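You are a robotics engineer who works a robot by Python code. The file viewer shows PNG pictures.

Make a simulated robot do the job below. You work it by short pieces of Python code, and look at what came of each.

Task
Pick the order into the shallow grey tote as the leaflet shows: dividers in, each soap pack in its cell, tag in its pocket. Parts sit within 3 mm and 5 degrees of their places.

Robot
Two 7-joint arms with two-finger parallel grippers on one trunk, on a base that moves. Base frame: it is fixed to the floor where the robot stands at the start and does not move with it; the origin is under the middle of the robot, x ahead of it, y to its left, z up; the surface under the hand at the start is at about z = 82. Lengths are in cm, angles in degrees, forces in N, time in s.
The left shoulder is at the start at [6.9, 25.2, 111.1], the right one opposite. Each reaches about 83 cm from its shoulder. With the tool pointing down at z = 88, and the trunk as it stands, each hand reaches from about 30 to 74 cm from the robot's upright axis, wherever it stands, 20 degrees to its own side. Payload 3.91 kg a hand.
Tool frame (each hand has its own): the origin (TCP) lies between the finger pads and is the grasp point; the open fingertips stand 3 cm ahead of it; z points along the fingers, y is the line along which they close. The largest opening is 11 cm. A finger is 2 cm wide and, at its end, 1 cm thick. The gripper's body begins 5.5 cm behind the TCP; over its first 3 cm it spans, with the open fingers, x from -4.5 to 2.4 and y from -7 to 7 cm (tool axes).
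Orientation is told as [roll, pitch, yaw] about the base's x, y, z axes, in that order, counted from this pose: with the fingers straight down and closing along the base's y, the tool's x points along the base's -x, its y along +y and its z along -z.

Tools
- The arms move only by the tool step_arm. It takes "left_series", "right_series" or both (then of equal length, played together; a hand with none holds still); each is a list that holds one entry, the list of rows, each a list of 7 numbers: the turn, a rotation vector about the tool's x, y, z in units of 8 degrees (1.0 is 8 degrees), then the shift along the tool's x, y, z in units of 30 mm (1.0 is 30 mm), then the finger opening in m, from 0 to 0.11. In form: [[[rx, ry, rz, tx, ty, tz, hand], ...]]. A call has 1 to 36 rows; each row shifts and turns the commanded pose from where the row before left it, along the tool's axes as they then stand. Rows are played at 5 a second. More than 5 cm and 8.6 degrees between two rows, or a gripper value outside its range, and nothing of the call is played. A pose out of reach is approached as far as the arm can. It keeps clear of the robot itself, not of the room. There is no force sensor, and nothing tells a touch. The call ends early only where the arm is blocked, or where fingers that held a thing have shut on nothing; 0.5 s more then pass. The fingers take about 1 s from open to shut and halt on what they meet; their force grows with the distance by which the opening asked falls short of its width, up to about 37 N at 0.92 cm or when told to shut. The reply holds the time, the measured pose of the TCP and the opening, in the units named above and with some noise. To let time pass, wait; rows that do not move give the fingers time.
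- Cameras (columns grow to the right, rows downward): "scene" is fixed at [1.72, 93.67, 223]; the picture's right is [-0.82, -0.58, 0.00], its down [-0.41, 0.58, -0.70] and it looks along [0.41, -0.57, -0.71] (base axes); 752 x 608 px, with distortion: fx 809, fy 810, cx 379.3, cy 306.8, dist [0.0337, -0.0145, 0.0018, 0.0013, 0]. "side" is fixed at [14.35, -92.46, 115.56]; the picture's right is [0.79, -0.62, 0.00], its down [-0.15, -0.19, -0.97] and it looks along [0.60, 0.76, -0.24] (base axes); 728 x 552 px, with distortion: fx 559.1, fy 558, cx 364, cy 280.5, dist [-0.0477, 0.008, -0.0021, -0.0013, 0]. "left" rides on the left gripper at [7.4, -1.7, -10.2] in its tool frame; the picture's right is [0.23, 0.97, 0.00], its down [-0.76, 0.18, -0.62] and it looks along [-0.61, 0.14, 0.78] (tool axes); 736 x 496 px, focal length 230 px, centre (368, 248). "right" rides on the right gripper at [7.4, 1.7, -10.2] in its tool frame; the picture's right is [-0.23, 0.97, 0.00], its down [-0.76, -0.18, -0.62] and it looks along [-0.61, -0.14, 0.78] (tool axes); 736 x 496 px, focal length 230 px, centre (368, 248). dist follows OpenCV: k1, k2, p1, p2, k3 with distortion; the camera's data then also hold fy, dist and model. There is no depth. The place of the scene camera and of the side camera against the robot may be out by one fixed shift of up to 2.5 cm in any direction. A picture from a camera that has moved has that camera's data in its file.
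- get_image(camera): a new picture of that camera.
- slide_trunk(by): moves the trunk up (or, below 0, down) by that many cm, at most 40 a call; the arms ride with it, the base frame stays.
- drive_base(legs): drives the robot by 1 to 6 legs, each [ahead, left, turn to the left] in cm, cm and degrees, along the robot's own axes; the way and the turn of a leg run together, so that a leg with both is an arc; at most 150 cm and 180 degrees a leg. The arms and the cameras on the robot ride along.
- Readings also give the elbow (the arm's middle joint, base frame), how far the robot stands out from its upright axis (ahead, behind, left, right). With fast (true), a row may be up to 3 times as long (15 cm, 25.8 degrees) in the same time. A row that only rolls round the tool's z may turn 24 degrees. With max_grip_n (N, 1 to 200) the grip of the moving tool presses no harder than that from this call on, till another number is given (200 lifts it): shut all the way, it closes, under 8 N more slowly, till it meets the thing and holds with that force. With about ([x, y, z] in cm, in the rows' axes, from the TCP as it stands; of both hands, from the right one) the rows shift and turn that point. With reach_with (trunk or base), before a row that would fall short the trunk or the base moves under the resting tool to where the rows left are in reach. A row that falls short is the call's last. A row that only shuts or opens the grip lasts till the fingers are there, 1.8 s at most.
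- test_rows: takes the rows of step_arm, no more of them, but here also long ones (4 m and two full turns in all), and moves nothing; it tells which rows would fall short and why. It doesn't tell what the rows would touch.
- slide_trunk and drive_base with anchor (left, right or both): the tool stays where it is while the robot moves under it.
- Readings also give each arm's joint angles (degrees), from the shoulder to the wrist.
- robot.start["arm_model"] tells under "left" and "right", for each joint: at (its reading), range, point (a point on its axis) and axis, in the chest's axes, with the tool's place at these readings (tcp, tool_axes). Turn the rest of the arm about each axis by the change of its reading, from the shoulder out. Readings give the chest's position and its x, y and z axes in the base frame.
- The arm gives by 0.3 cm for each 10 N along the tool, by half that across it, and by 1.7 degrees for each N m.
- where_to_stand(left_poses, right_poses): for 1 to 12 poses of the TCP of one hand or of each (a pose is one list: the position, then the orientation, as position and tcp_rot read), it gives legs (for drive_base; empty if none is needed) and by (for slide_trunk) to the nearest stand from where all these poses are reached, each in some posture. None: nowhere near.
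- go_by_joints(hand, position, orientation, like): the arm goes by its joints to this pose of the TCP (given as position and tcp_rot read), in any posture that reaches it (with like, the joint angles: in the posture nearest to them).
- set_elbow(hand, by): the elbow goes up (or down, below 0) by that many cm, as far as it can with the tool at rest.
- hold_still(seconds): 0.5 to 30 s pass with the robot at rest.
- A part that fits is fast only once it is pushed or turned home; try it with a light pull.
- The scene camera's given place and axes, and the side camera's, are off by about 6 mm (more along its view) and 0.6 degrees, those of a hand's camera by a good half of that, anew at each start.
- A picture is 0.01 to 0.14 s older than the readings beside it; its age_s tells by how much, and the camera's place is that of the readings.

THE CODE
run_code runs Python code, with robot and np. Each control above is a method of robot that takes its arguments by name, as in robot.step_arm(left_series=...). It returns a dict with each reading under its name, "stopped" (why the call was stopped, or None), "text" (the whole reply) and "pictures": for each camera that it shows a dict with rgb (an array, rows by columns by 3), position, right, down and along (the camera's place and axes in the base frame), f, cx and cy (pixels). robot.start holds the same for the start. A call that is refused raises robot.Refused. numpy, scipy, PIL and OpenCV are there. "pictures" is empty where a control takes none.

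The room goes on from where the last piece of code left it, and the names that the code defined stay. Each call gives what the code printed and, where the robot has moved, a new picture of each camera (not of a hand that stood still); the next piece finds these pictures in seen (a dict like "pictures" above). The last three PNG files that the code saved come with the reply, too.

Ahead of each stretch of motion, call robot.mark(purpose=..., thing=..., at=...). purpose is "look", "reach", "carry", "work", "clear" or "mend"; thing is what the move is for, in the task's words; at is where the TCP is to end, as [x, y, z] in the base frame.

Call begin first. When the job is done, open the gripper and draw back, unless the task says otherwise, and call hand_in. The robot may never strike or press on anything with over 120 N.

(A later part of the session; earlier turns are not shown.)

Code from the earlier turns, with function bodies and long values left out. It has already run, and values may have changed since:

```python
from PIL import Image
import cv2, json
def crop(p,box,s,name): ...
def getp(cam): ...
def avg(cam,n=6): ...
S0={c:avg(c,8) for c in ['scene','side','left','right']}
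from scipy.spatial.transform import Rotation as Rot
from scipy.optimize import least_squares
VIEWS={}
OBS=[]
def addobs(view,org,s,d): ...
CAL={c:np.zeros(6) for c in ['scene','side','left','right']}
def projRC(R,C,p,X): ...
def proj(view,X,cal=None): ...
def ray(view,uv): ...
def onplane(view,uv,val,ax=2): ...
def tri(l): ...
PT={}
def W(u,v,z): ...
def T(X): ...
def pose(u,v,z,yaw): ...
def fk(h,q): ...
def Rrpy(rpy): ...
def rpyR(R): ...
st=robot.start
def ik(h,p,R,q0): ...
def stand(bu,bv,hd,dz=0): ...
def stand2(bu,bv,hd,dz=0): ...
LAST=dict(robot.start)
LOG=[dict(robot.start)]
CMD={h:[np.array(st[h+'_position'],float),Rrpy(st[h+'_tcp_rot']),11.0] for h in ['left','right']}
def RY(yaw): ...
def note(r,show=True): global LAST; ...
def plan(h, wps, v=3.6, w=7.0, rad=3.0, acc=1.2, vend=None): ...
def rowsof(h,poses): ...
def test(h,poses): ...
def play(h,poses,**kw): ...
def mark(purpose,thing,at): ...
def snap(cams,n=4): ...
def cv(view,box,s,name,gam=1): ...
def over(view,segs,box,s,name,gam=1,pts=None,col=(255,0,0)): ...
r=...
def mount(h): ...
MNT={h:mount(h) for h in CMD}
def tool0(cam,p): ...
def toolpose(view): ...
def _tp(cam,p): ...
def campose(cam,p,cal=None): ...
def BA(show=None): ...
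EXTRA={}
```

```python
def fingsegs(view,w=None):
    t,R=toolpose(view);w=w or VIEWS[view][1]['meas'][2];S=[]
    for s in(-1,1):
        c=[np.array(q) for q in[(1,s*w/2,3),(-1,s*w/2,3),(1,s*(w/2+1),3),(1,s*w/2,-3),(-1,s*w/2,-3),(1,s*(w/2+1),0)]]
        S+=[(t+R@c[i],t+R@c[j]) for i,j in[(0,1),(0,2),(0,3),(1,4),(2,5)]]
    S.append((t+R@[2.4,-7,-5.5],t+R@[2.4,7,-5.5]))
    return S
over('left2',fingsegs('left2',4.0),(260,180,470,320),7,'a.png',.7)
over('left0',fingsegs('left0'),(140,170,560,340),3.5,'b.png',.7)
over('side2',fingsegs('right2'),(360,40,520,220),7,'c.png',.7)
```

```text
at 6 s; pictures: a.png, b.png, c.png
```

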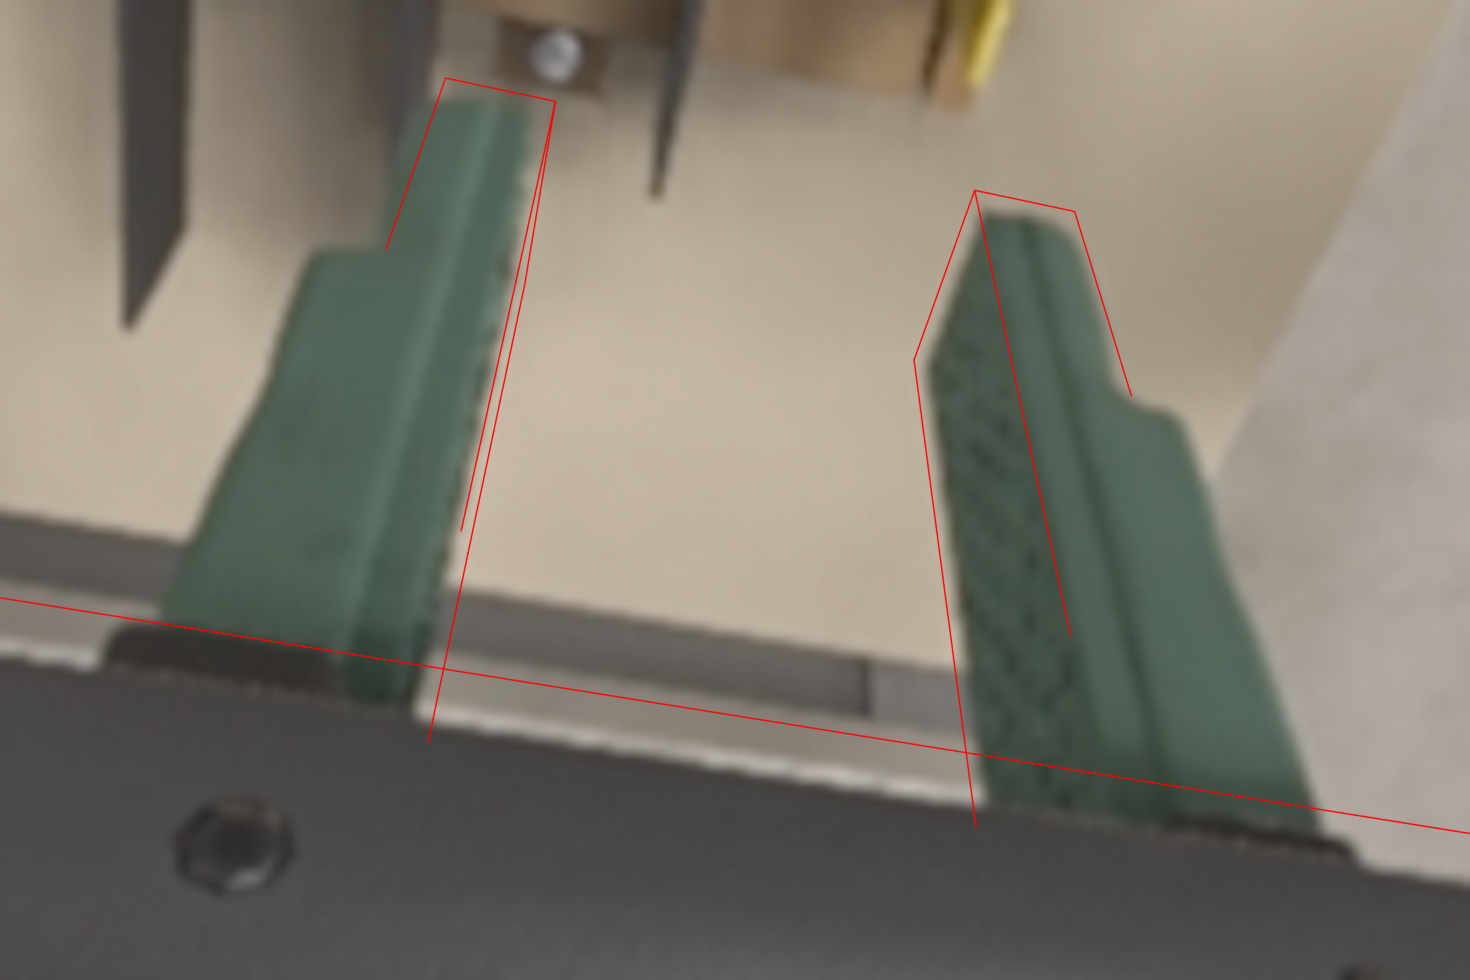

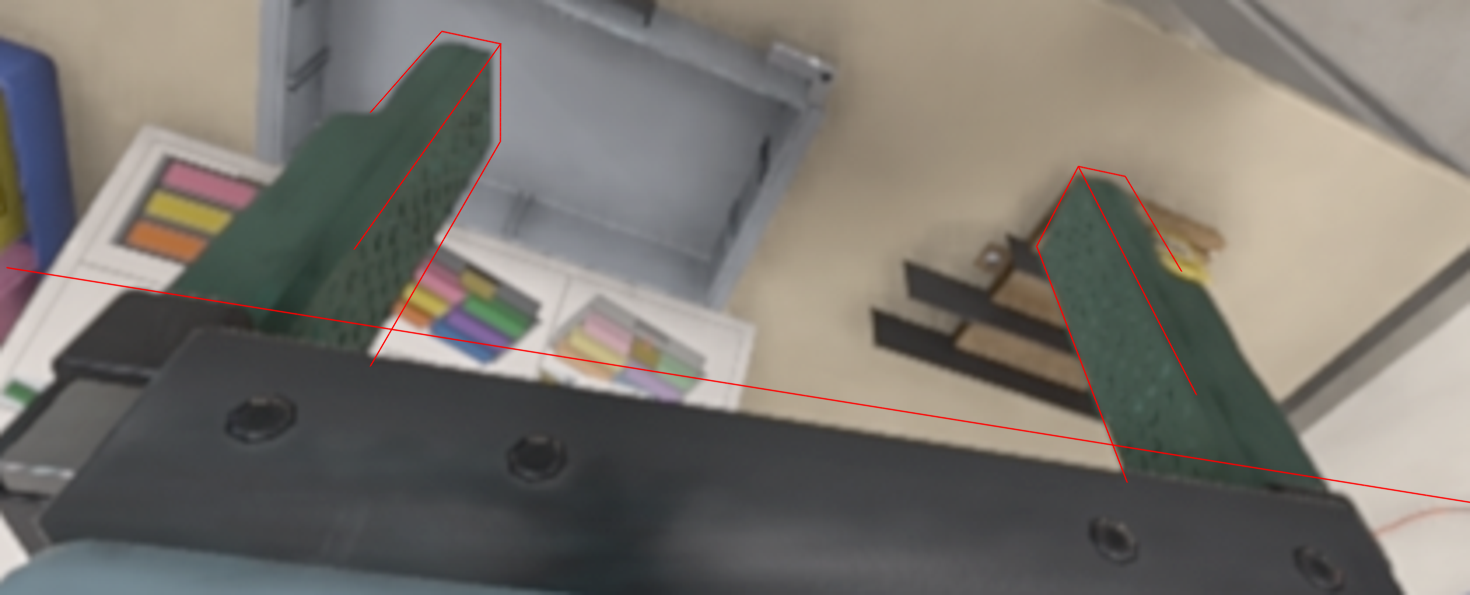

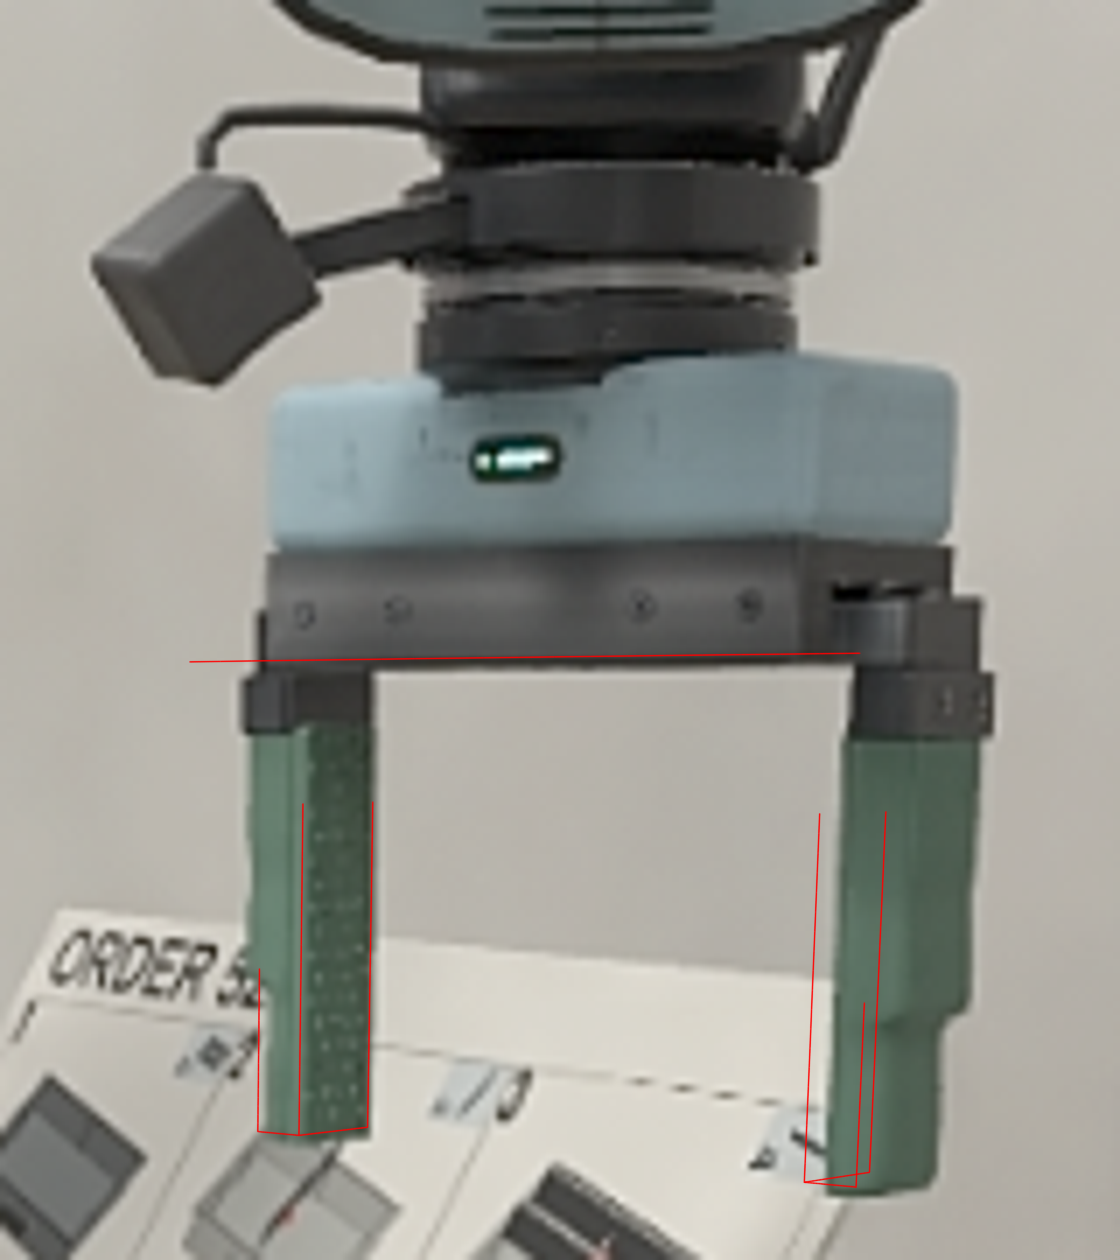

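```python
def tiles(items,name,r=14,s=12,gam=.7,cols=4):
    # items: (view,(u,v)) -> tiles centred on integer pixel, with a small cross at the centre
    ims=[]
    for v,(x,y) in items:
        a=(255*(VIEWS[v][1]['rgb']/255.)**gam).astype(np.uint8)
        M=np.array([[1/s,0,x-r+.5/s-.5],[0,1/s,y-r+.5/s-.5]])
        im=cv2.warpAffine(a,M,(2*r*s,2*r*s),flags=cv2.INTER_CUBIC|cv2.WARP_INVERSE_MAP)
        cv2.circle(im,(r*s,r*s),2,(255,0,0),-1); cv2.rectangle(im,(0,0),(2*r*s-1,2*r*s-1),(0,0,0),1); ims.append(im)
    while len(ims)%cols: ims.append(ims[0]*0)
    Image.fromarray(np.vstack([np.hstack(ims[i:i+cols]) for i in range(0,len(ims),cols)])).save(name)
FT=[('left2',(260+531/7,180+103/7),(1,-1)),('left2',(260+985/7,180+210/7),(1,1)),('left2',(260+927/7,180+368/7),(-1,1)),
    ('left0',(200+565/7,110+521/7),(1,-1)),('left0',(200+566/7,110+706/7),(-1,-1)),('left0',(370+622/8,200+163/8),(1,1)),('left0',(370+535/8,200+345/8),(-1,1)),
    ('right2',(185+559/6,105+694/6),(1,-1)),('right2',(185+636/6,105+828/6),(-1,-1)),('right0',(440+62/5,145+200/5),(1,1)),('right0',(440+62/5,145+334/5),(-1,1))]
tiles([f[:2] for f in FT],'a.png')
SC={'left':[(214.3,289.5),(293.4,300.8),(458.3,324.3),(517,332.6)],'right':[(192.5,342.7),(255.3,333.7),(434.8,309.8),(521.3,297.8)]}
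tiles([(h+'2',q) for h in SC for q in SC[h]],'b.png',gam=.5)
```

```text
at 6 s; pictures: a.png, b.png
```

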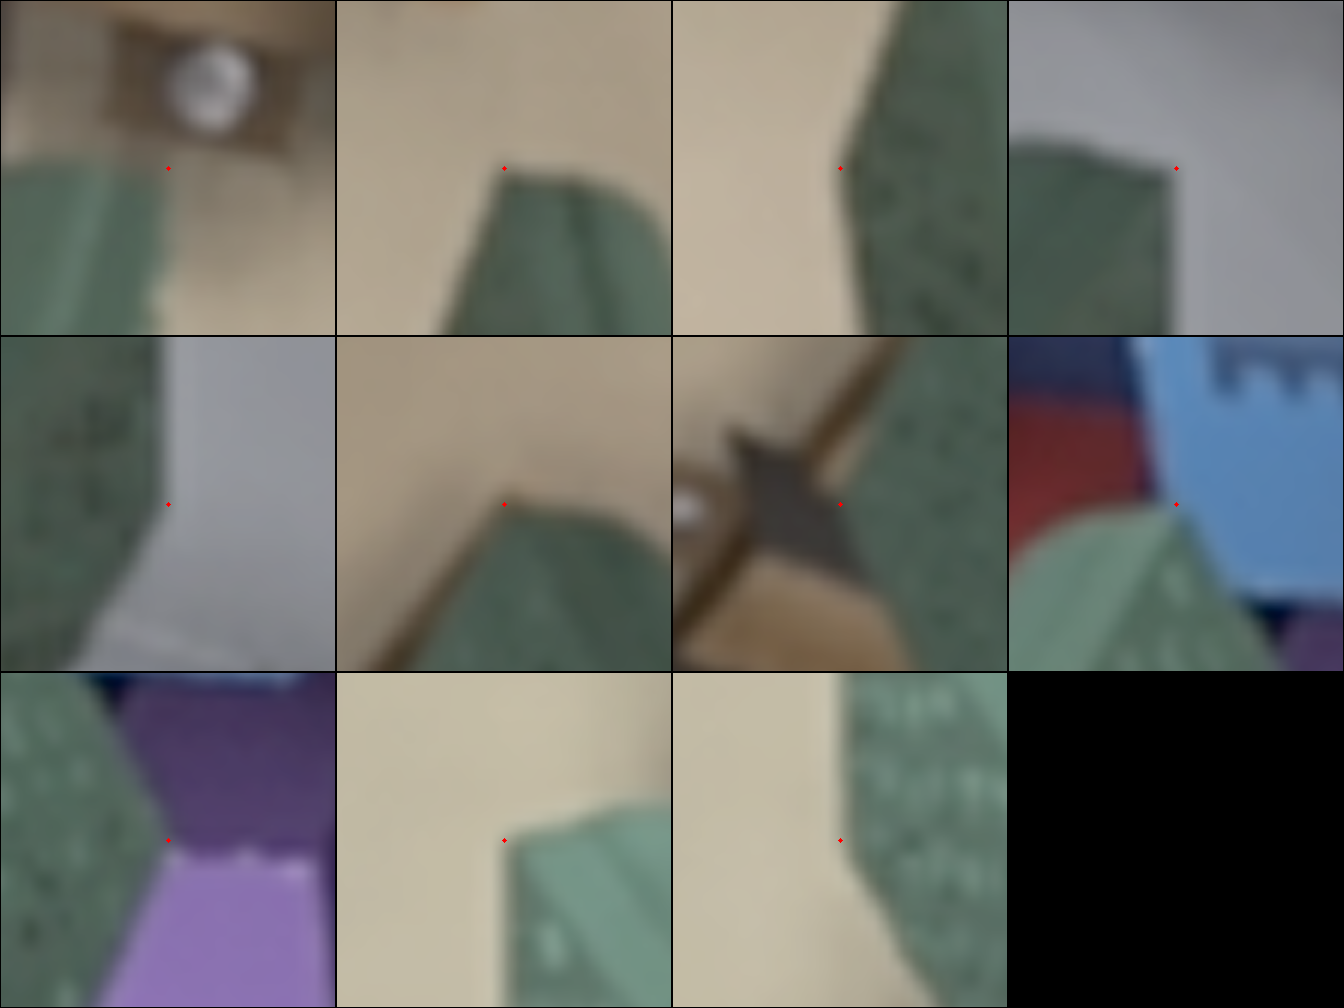

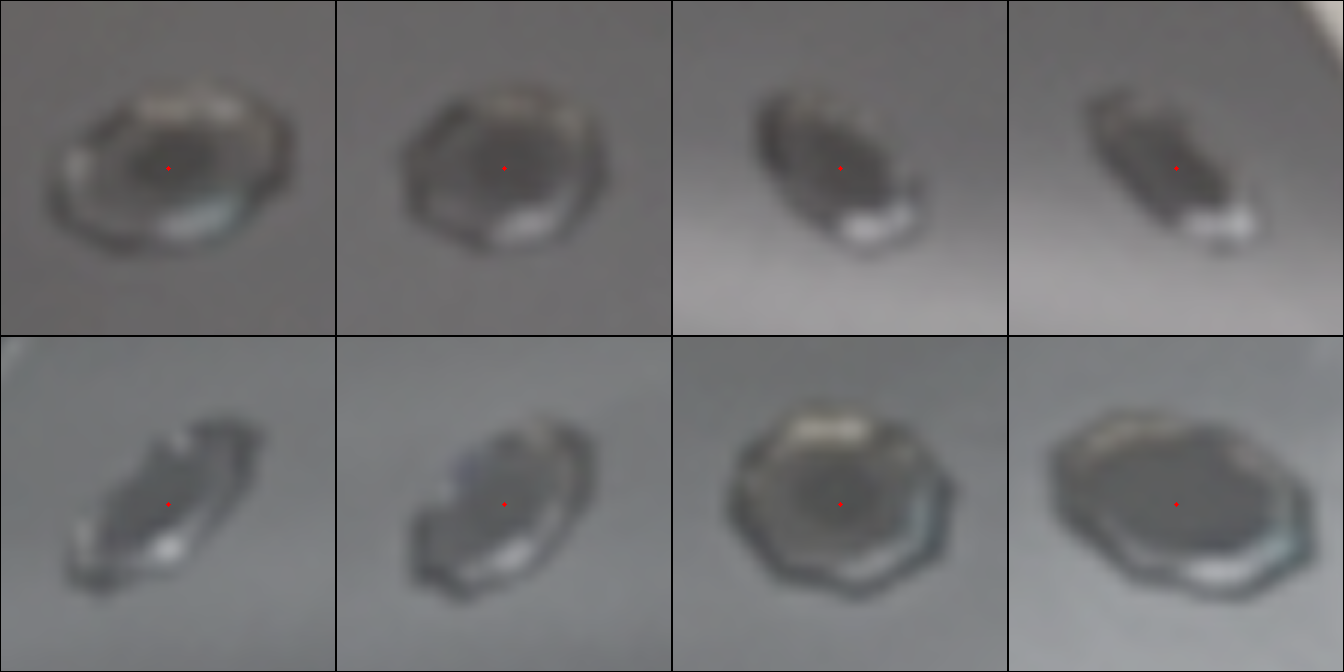

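```python
SC={'left':[(214.5,289.4),(293.4,300.7),(458.2,324.5),(516.6,332.7)],'right':[(192.2,342.9),(255.1,334.0),(434.8,309.5),(521.6,297.9)]}
XP0=np.array([1.0,0.15,3.0, 2.4,-6.5,2.4,4.6]); XPS=np.array([.04,.08,.04,.1,.5,.5,.5]); XP=XP0.copy()
def toolres(cal,xp,raw=False):
    r=[]
    for v,uv,(sx,sy) in FT:
        t,R=toolpose(v);w=4.0 if v=='left2' else 11.0
        r.append((proj(v,t+R@[sx*xp[0],sy*(w/2+xp[1]),xp[2]],cal)[0]-uv)/.6)
    for h in SC:
        t,R=toolpose(h+'2')
        X=np.array([t+R@[xp[3],y,xp[4]] for y in(-xp[6],-xp[5],xp[5],xp[6])])
        r+=list((proj(h+'2',X,cal)-SC[h])/.4)
    r+=list((proj('side2',X,cal)-(np.array([(749,605),(642,606),(398,611),(303,613)])/7+[360,40]))/.4)
    r+=list((proj('side2',np.array([t+R@[-xp[0],5.5+xp[1],xp[2]],t+R@[xp[0],-5.5-xp[1],xp[2]]]),cal)-(np.array([(369,1137),(828,1192)])/7+[360,40]))/.5)
    return np.array(r) if raw else np.r_[np.ravel(r),(xp-XP0)/XPS]
def BA(show=None):
    global XP
    names=sorted({o[1] for o in OBS if len({(q[0] if VIEWS[q[0]][0] in MNT else VIEWS[q[0]][0]) for q in OBS if q[1]==o[1]})>=2})
    obs=[o for o in OBS if o[1] in names]; cams=list(CAL)
    X0=np.array([tri([(o[0],o[2]) for o in obs if o[1]==n]) for n in names])
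    vs=sorted({o[0] for o in obs}); hv=[v for v in vs if VIEWS[v][0] in MNT]; n1=27+6*len(hv); n0=n1+len(XP)
    by={v:([names.index(o[1]) for o in obs if o[0]==v],np.array([o[2] for o in obs if o[0]==v])) for v in vs}
    def res(x,raw=False):
        cal={c:x[6*i:6*i+6] for i,c in enumerate(cams)}; sh=x[24:27]; X=x[n0:].reshape(-1,3)
        for i,v in enumerate(hv): VIEWS[v][1]['d']=x[27+6*i:33+6*i].copy()
        rr={v:proj(v,X[by[v][0]],cal)-by[v][1] for v in vs}
        if raw: return rr
        r=[q.ravel()/0.4 for q in rr.values()]
        for c in cams:
            if c in('scene','side'):
                p=S0[c];R=np.array([p['right'],p['down'],p['along']])
                r+= [cal[c][:3]/0.4,(cal[c][3:]-R@sh)/np.array([.4,.4,.7])]
            else: r+=[cal[c][:3]/0.25,cal[c][3:]/np.array([.2,.2,.35])]
        r.append(sh/1.2); r.append((x[27:n1].reshape(-1,6)/[.08,.08,.08,.05,.05,.05]).ravel())
        r.append(toolres(cal,x[n1:n0]))
        return np.concatenate(r)
    x0=np.concatenate([np.concatenate([CAL[c] for c in cams]),[0,0,-1.3]]+[VIEWS[v][1]['d'] for v in hv]+[XP,X0.ravel()])
    s=least_squares(res,x0,loss='soft_l1',f_scale=2,max_nfev=10)
    for i,c in enumerate(cams): CAL[c]=s.x[6*i:6*i+6]
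    for n,X in zip(names,s.x[n0:].reshape(-1,3)): PT[n]=X
    XP=s.x[n1:n0]
    rr=res(s.x,True); sd=np.sqrt(np.diag(np.linalg.inv(s.jac.T@s.jac)))
    for i,c in enumerate(cams): print(c,CAL[c],'+-',sd[6*i:6*i+6])
    print('XP',XP,'tool res max',np.abs(toolres(CAL,XP,True)).max())
    for v in vs:
        e=np.linalg.norm(rr[v],axis=1); print(v,'rms',np.sqrt(np.mean(e**2)).round(2),VIEWS[v][1].get('d',''),[(names[i],q.round(1)) for i,q,ee in zip(by[v][0],rr[v],e) if ee>1])
    for i,n in enumerate(names):
        if show and show(n): print(n,T(PT[n]),sd[n0+3*i:n0+3*i+3])
BA(lambda n:'_' not in n)
```

```text
scene [-0.185  0.077  0.05   0.31   1.078  1.075] +- [0.111 0.125 0.092 0.398 0.356 0.318]
side [ 0.029 -0.034  0.17  -0.022  1.075  0.075] +- [0.104 0.066 0.107 0.115 0.158 0.168]
left [-0.324 -0.044 -0.06   0.168 -0.197 -0.601] +- [0.112 0.075 0.063 0.018 0.041 0.062]
right [ 0.262 -0.038 -0.165  0.244 -0.211  0.003] +- [0.123 0.079 0.059 0.018 0.041 0.061]
XP [ 0.962  0.142  3.026  2.311 -6.42   2.552  4.645] tool res max 2.698366237047196
left0 rms 0.46 [ 0.024 -0.043 -0.004  0.029  0.004 -0.   ] []
left1 rms 0.29 [-0.014  0.002 -0.004 -0.009 -0.014  0.008] []
left2 rms 0.22 [ 0.041 -0.001 -0.03   0.011  0.059 -0.014] []
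right0 rms 0.34 [-0.071  0.02   0.055 -0.014 -0.023 -0.008] []
right2 rms 0.49 [-0.001  0.032 -0.09   0.002 -0.084 -0.028] []
scene0 rms 0.34  []
scene1 rms 0.28  []
side0 rms 0.32  []
L1br [63.725 29.459 82.386] [0.089 0.086 0.123]
L1tl [63.658 55.936 86.667] [0.093 0.089 0.136]
L1tr [63.687 29.448 86.647] [0.077 0.078 0.109]
L2br [68.767 29.473 82.353] [0.094 0.084 0.127]
L2tl [68.684 55.92  86.708] [0.092 0.087 0.13 ]
L2tr [68.741 29.436 86.561] [0.081 0.081 0.113]
Sbr [58.562 34.94  82.534] [0.109 0.088 0.18 ]
Stl [58.657 50.478 86.517] [0.069 0.077 0.126]
Str [58.75  34.835 86.625] [0.06  0.06  0.133]
Ttl [53.66  46.188 87.865] [0.057 0.066 0.124]
Ttr [53.692 39.104 87.874] [0.053 0.053 0.114]
fBL [69.568 17.077 82.25 ] [0.093 0.108 0.119]
rL [61.093 49.941 82.336] [0.081 0.086 0.164]
rR [61.085 35.443 82.235] [0.068 0.066 0.125]
sBR [ 70.744 -10.804  83.89 ] [0.09  0.087 0.121]
sFL [52.642 18.035 83.886] [0.066 0.071 0.101]
sFR [ 52.622 -10.825  83.943] [0.068 0.06  0.092]
w1 [68.465 36.634 83.645] [0.089 0.066 0.16 ]
w2 [68.543 48.743 83.602] [0.096 0.075 0.154]
w3 [52.489 36.622 83.292] [0.06  0.058 0.167]
w4 [52.508 48.706 83.476] [0.066 0.075 0.147]
w5 [63.452 36.624 83.646] [0.073 0.062 0.154]
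at 6 s; pictures: none, as the robot has not moved
```

```python
for h in CMD: CMD[h][0],CMD[h][1]=toolpose(h+'2')
gS=W(58.70,42.66,87.5)
mark('reach','short divider',gS)
play('left',plan('left',[(W(58.7,42.66,94),RY(90),2.6),(gS,None,None)],vend=.8))
snap(['left','side'])
print(T(toolpose('left3')[0]),rpyR(toolpose('left3')[1]))
def rect(c,du,z0,z1):
    a=np.array(c)+du;b=np.array(c)-du
    P=[W(*a,z0),W(*a,z1),W(*b,z1),W(*b,z0)];return [(P[i],P[(i+1)%4]) for i in range(4)]
over('left3',rect((58.7,42.66),np.array([-.03,7.82]),82.35,86.6)+rect((63.68,42.69),np.array([0,13.24]),82.35,86.65),(180,0,560,320),4,'a.png',.7)
```

```text
t 7.6 stopped None
  left T [58.689 42.603 87.49 ] rot [-0.2   0.2  89.95] w 2.6 q [124.5, 60.0, -105.8, 97.7, -88.4, 78.6, -71.9]
  err [-0.011 -0.057 -0.01 ] [-0.2  -0.2  -0.05]
left cam in meas tool [  7.271  -1.641 -10.059] [-0.606  0.142  0.783] in cmd tool [  7.294  -1.589 -10.08 ] [-0.603  0.139  0.785]
views 3
[58.647 42.656 87.403] [-0.231  0.218 78.822]
at 8 s; pictures: scene, left, side, a.png
```

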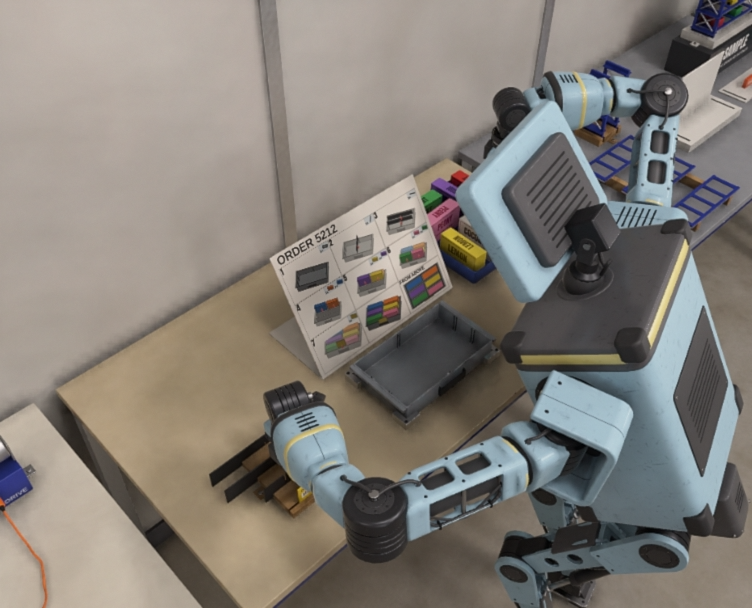

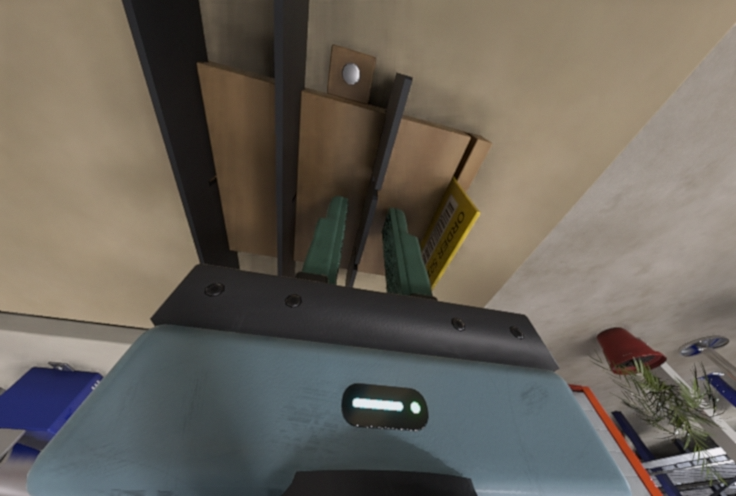

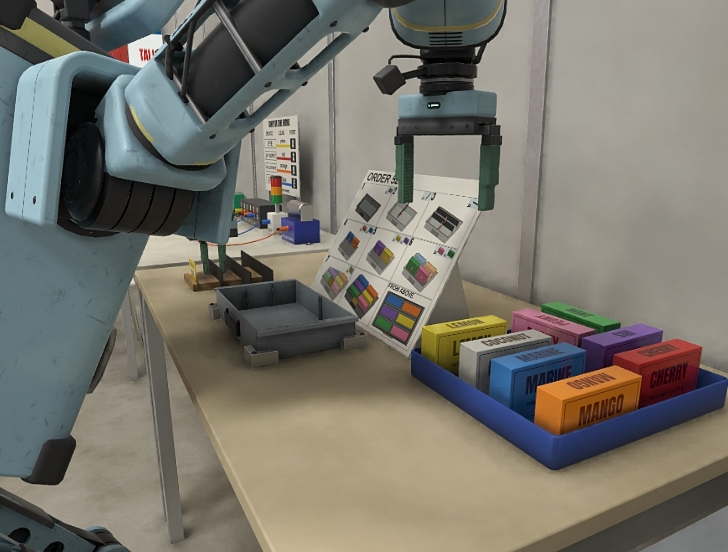

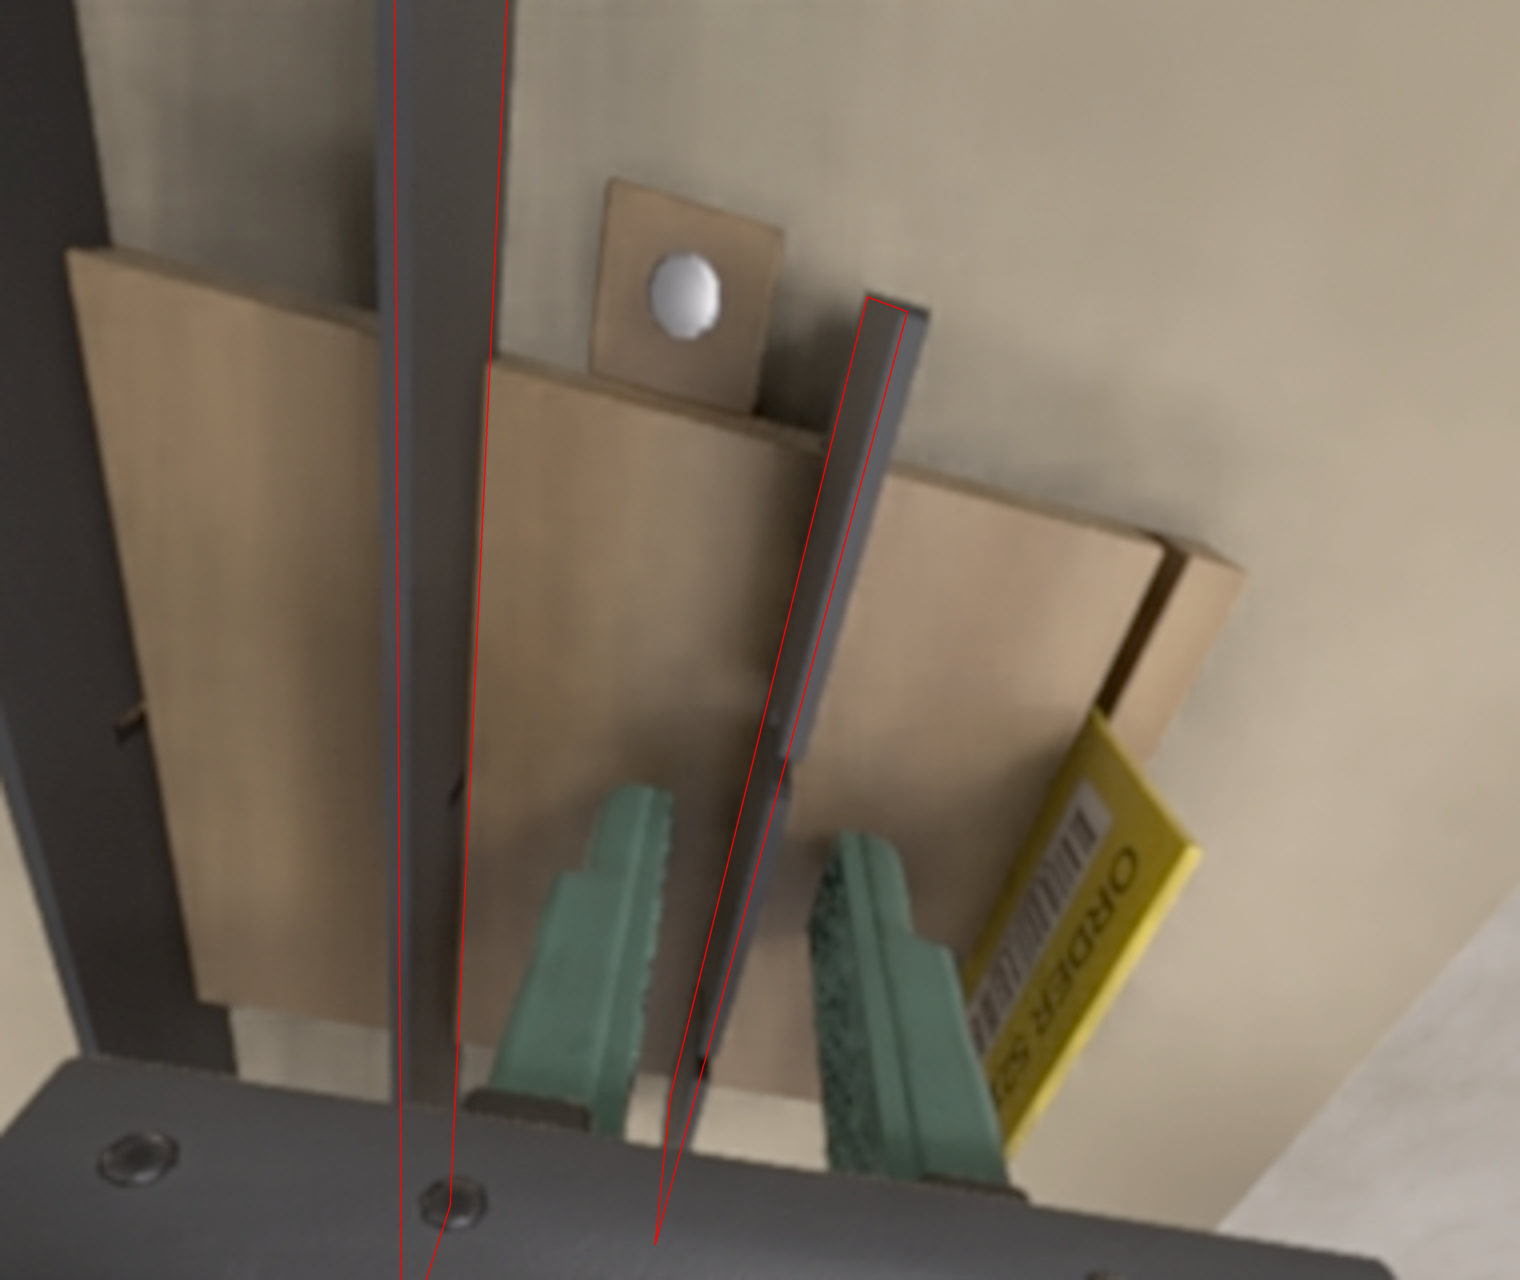

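```python
addobs('left3',(180,0),4,dict(Str=(916,315),rR=(686,295),w1=(65,250),w2=(199,1000),w5=(485,362),w3=(1245,571),Ttr=(1195,849),e1=(611,180),e2=(784,231)))
addobs('left2',(260,30),7,dict(e1=(633,156),e2=(778,199)))
OBS[:]=[o for o in OBS if not(o[1]=='rR' and o[0] in('left0','right0'))]
BA(lambda n:n[0] in 'sSLTfe')
def tote(c=(61.68,3.61),a=7.92,b=13.35,z0=82.3,z1=86.8,t=.25,yaw=0):
    Rz=Rot.from_euler('z',yaw,degrees=True).as_matrix()[:2,:2]
    def Q(u,v,z): return W(*(np.array(c)+Rz@[u,v]),z)
    S=[]
    for (aa,bb,z) in[(a,b,z0),(a,b,z1),(a+t,b+t,z1)]:
        P=[Q(aa,bb,z),Q(aa,-bb,z),Q(-aa,-bb,z),Q(-aa,bb,z)];S+=[(P[i],P[(i+1)%4]) for i in range(4)]
    for s in(-1,1):
        S.append((Q(s*a,0,z0),Q(s*a,0,z1)))
        for u in(-2.68,2.68): S.append((Q(u,s*b,z0),Q(u,s*b,z1)))
    return S
over('side0',tote(),(200,270,380,375),8,'a.png',.7)
over('right2',tote(),(490,0,736,175),6,'b.png',.7)
over('scene1',tote(),(340,295,505,435),9,'c.png',.7)
```

```text
scene [-0.19   0.04   0.04   0.431  1.014  1.247] +- [0.111 0.125 0.09  0.4   0.357 0.291]
side [ 0.066 -0.097  0.122  0.01   0.984  0.366] +- [0.095 0.063 0.103 0.112 0.15  0.153]
left [-0.348 -0.031 -0.101  0.169 -0.186 -0.631] +- [0.101 0.072 0.061 0.017 0.038 0.061]
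right [ 0.188  0.06  -0.183  0.224 -0.206 -0.029] +- [0.114 0.076 0.059 0.018 0.039 0.059]
XP [ 0.963  0.142  2.993  2.332 -6.462  2.547  4.636] tool res max 2.5354245176728325
left0 rms 0.46 [ 0.025 -0.049  0.008  0.03   0.007  0.011] []
left1 rms 0.35 [-0.043 -0.011 -0.019 -0.002 -0.034  0.018] []
left2 rms 0.37 [ 0.018  0.009 -0.047 -0.01   0.055  0.008] []
left3 rms 0.16 [ 0.031 -0.003  0.045  0.002 -0.001 -0.021] []
right0 rms 0.33 [-0.057  0.016  0.068 -0.004 -0.018 -0.004] []
right2 rms 0.48 [ 0.001  0.022 -0.082 -0.017  0.001 -0.007] []
scene0 rms 0.33  []
scene1 rms 0.28  []
side0 rms 0.3  []
L1br [63.65  29.457 82.577] [0.083 0.079 0.113]
L1tl [63.604 55.868 86.817] [0.083 0.078 0.121]
L1tr [63.619 29.449 86.822] [0.071 0.074 0.098]
L2br [68.683 29.477 82.549] [0.088 0.078 0.116]
L2tl [68.625 55.855 86.852] [0.078 0.076 0.114]
L2tr [68.664 29.444 86.742] [0.075 0.076 0.102]
Sbr [58.52  34.915 82.685] [0.104 0.084 0.174]
Stl [58.627 50.421 86.657] [0.058 0.067 0.111]
Str [58.685 34.835 86.809] [0.042 0.044 0.114]
Ttl [53.646 46.141 87.996] [0.048 0.058 0.109]
Ttr [53.691 39.082 87.989] [0.039 0.044 0.084]
e1 [62.312 34.447 82.205] [0.09  0.057 0.728]
e2 [60.016 34.426 82.18 ] [0.081 0.07  3.495]
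fBL [69.49  17.089 82.443] [0.09  0.108 0.112]
sBR [ 70.695 -10.753  84.071] [0.087 0.083 0.116]
sFL [52.611 18.038 84.042] [0.063 0.069 0.093]
sFR [ 52.63  -10.784  84.083] [0.065 0.056 0.089]
at 8 s; pictures: a.png, b.png, c.png
```

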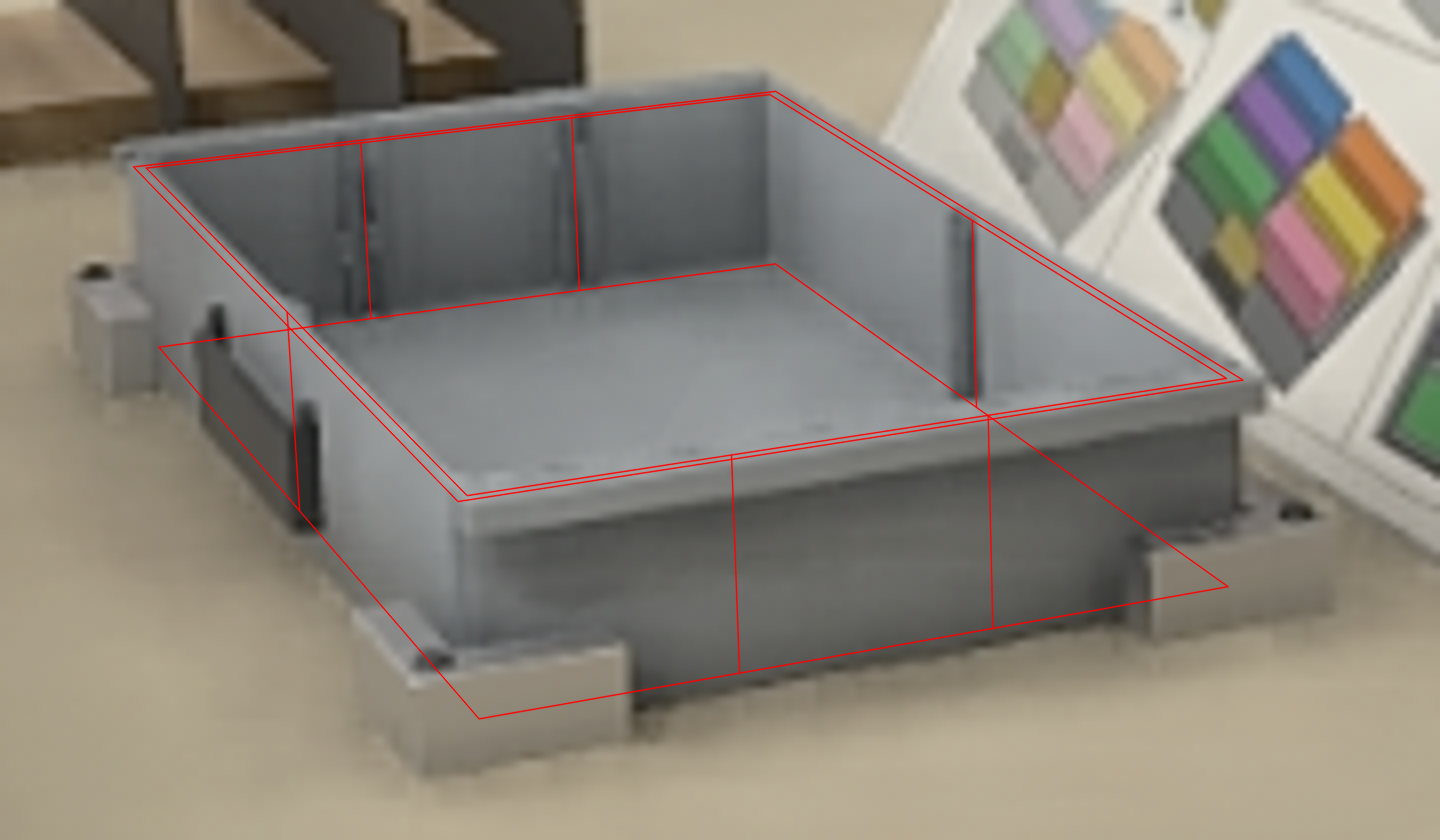

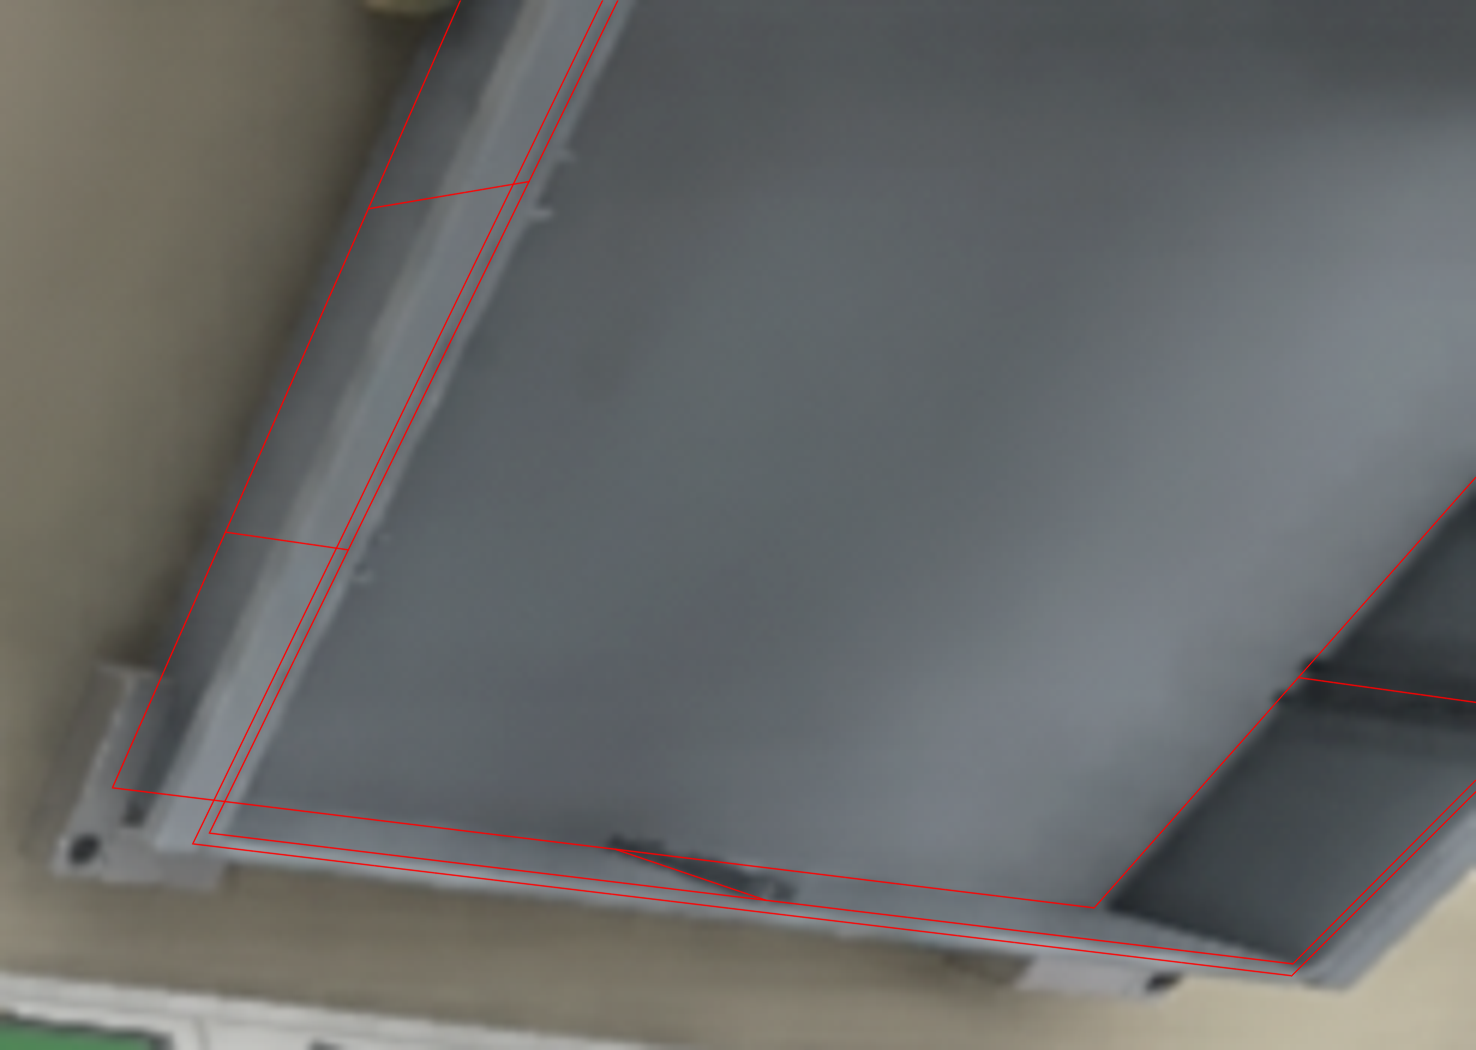

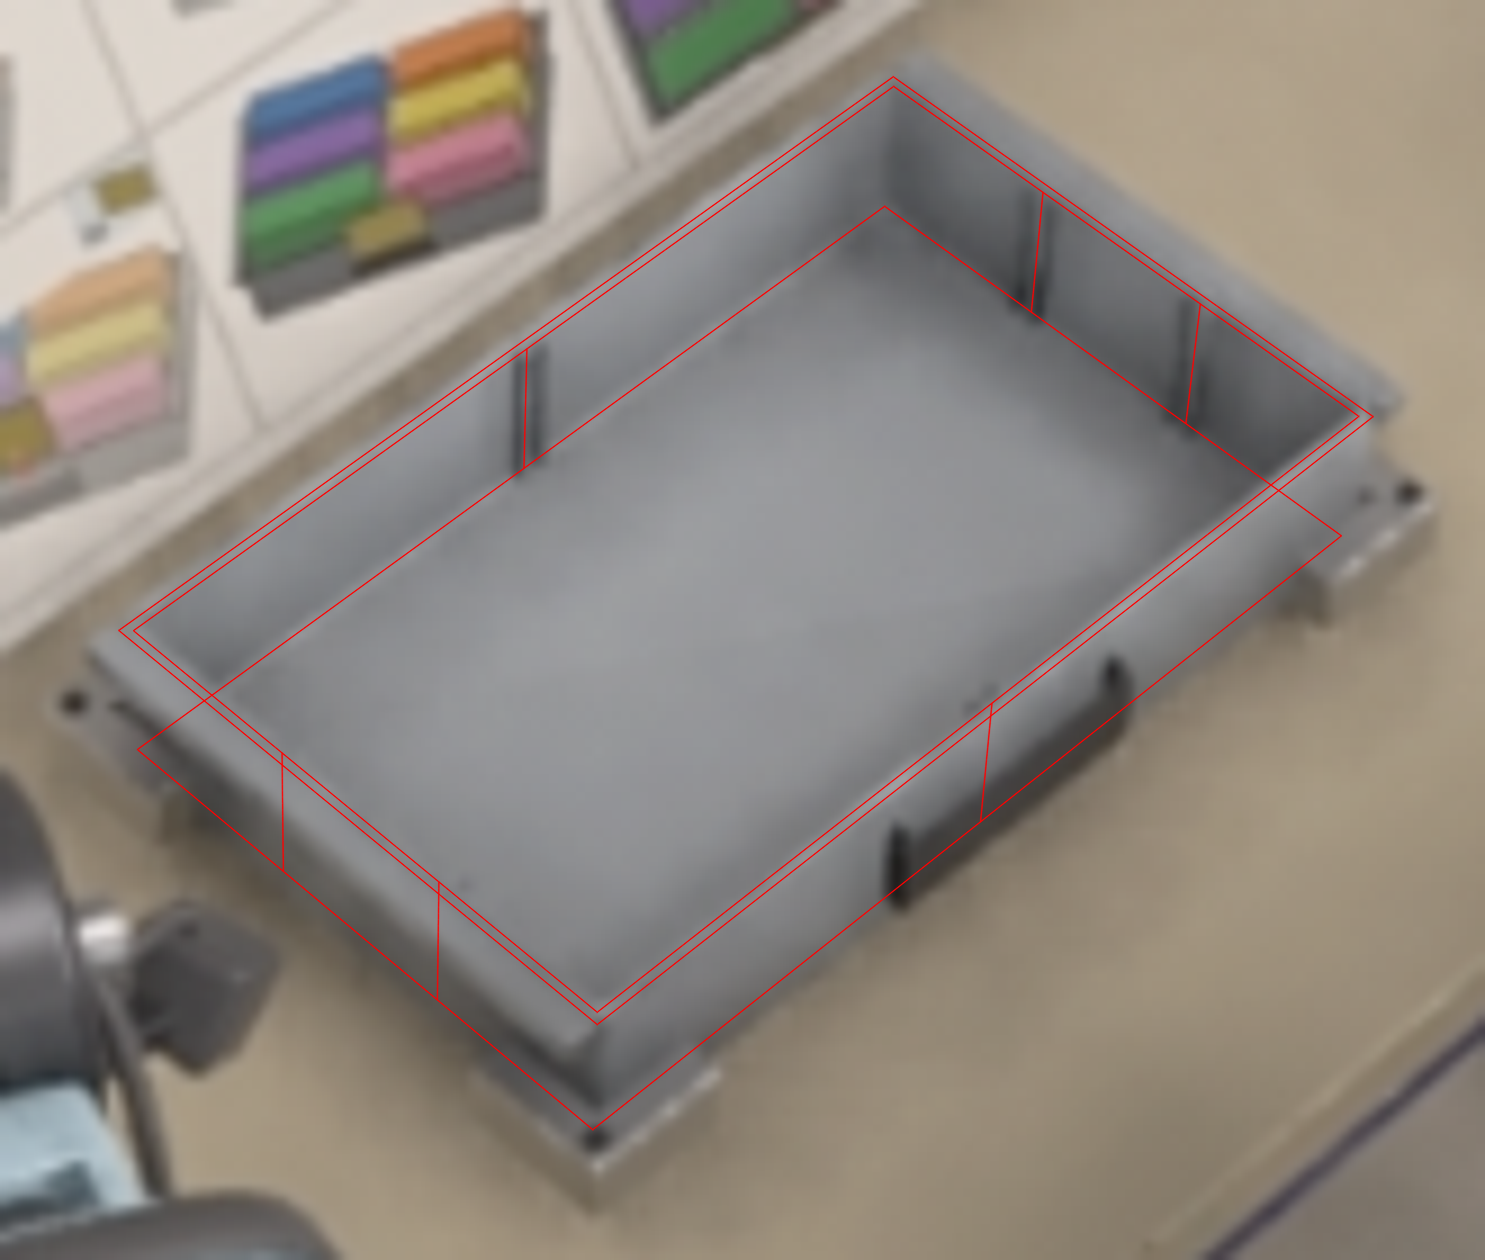

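```python
def grip(h,g,**kw): return play(h,[(CMD[h][0],CMD[h][1],g)],**kw)
grip('left',0)
snap(['left'])
assert LAST['left_width']<0.8
tS=W(61.66,3.63,93.2)
mark('carry','short divider',W(61.66,3.63,87.5))
ps=plan('left',[(W(58.7,42.66,96.5),None,None),(W(61.66,3.63,96.5),RY(0),None),(tS,None,None)],rad=[3,3],vend=.8)
test('left',ps)
cv('left4',(180,0,560,320),4,'a.png',.7)
```

```text
t 8.4 stopped None
  left T [58.689 42.603 87.48 ] rot [-0.2   0.2  90.05] w 0.22 q [124.5, 60.0, -105.8, 97.8, -88.5, 78.6, -71.8]
  err [-0.011 -0.057 -0.02 ] [-0.2  -0.2   0.05]
left cam in meas tool [  7.284  -1.63  -10.069] [-0.606  0.141  0.783] in cmd tool [  7.304  -1.591 -10.08 ] [-0.603  0.139  0.785]
views 4
20 rows: every row is in reach
at 8 s; pictures: scene, left, side, a.png
```

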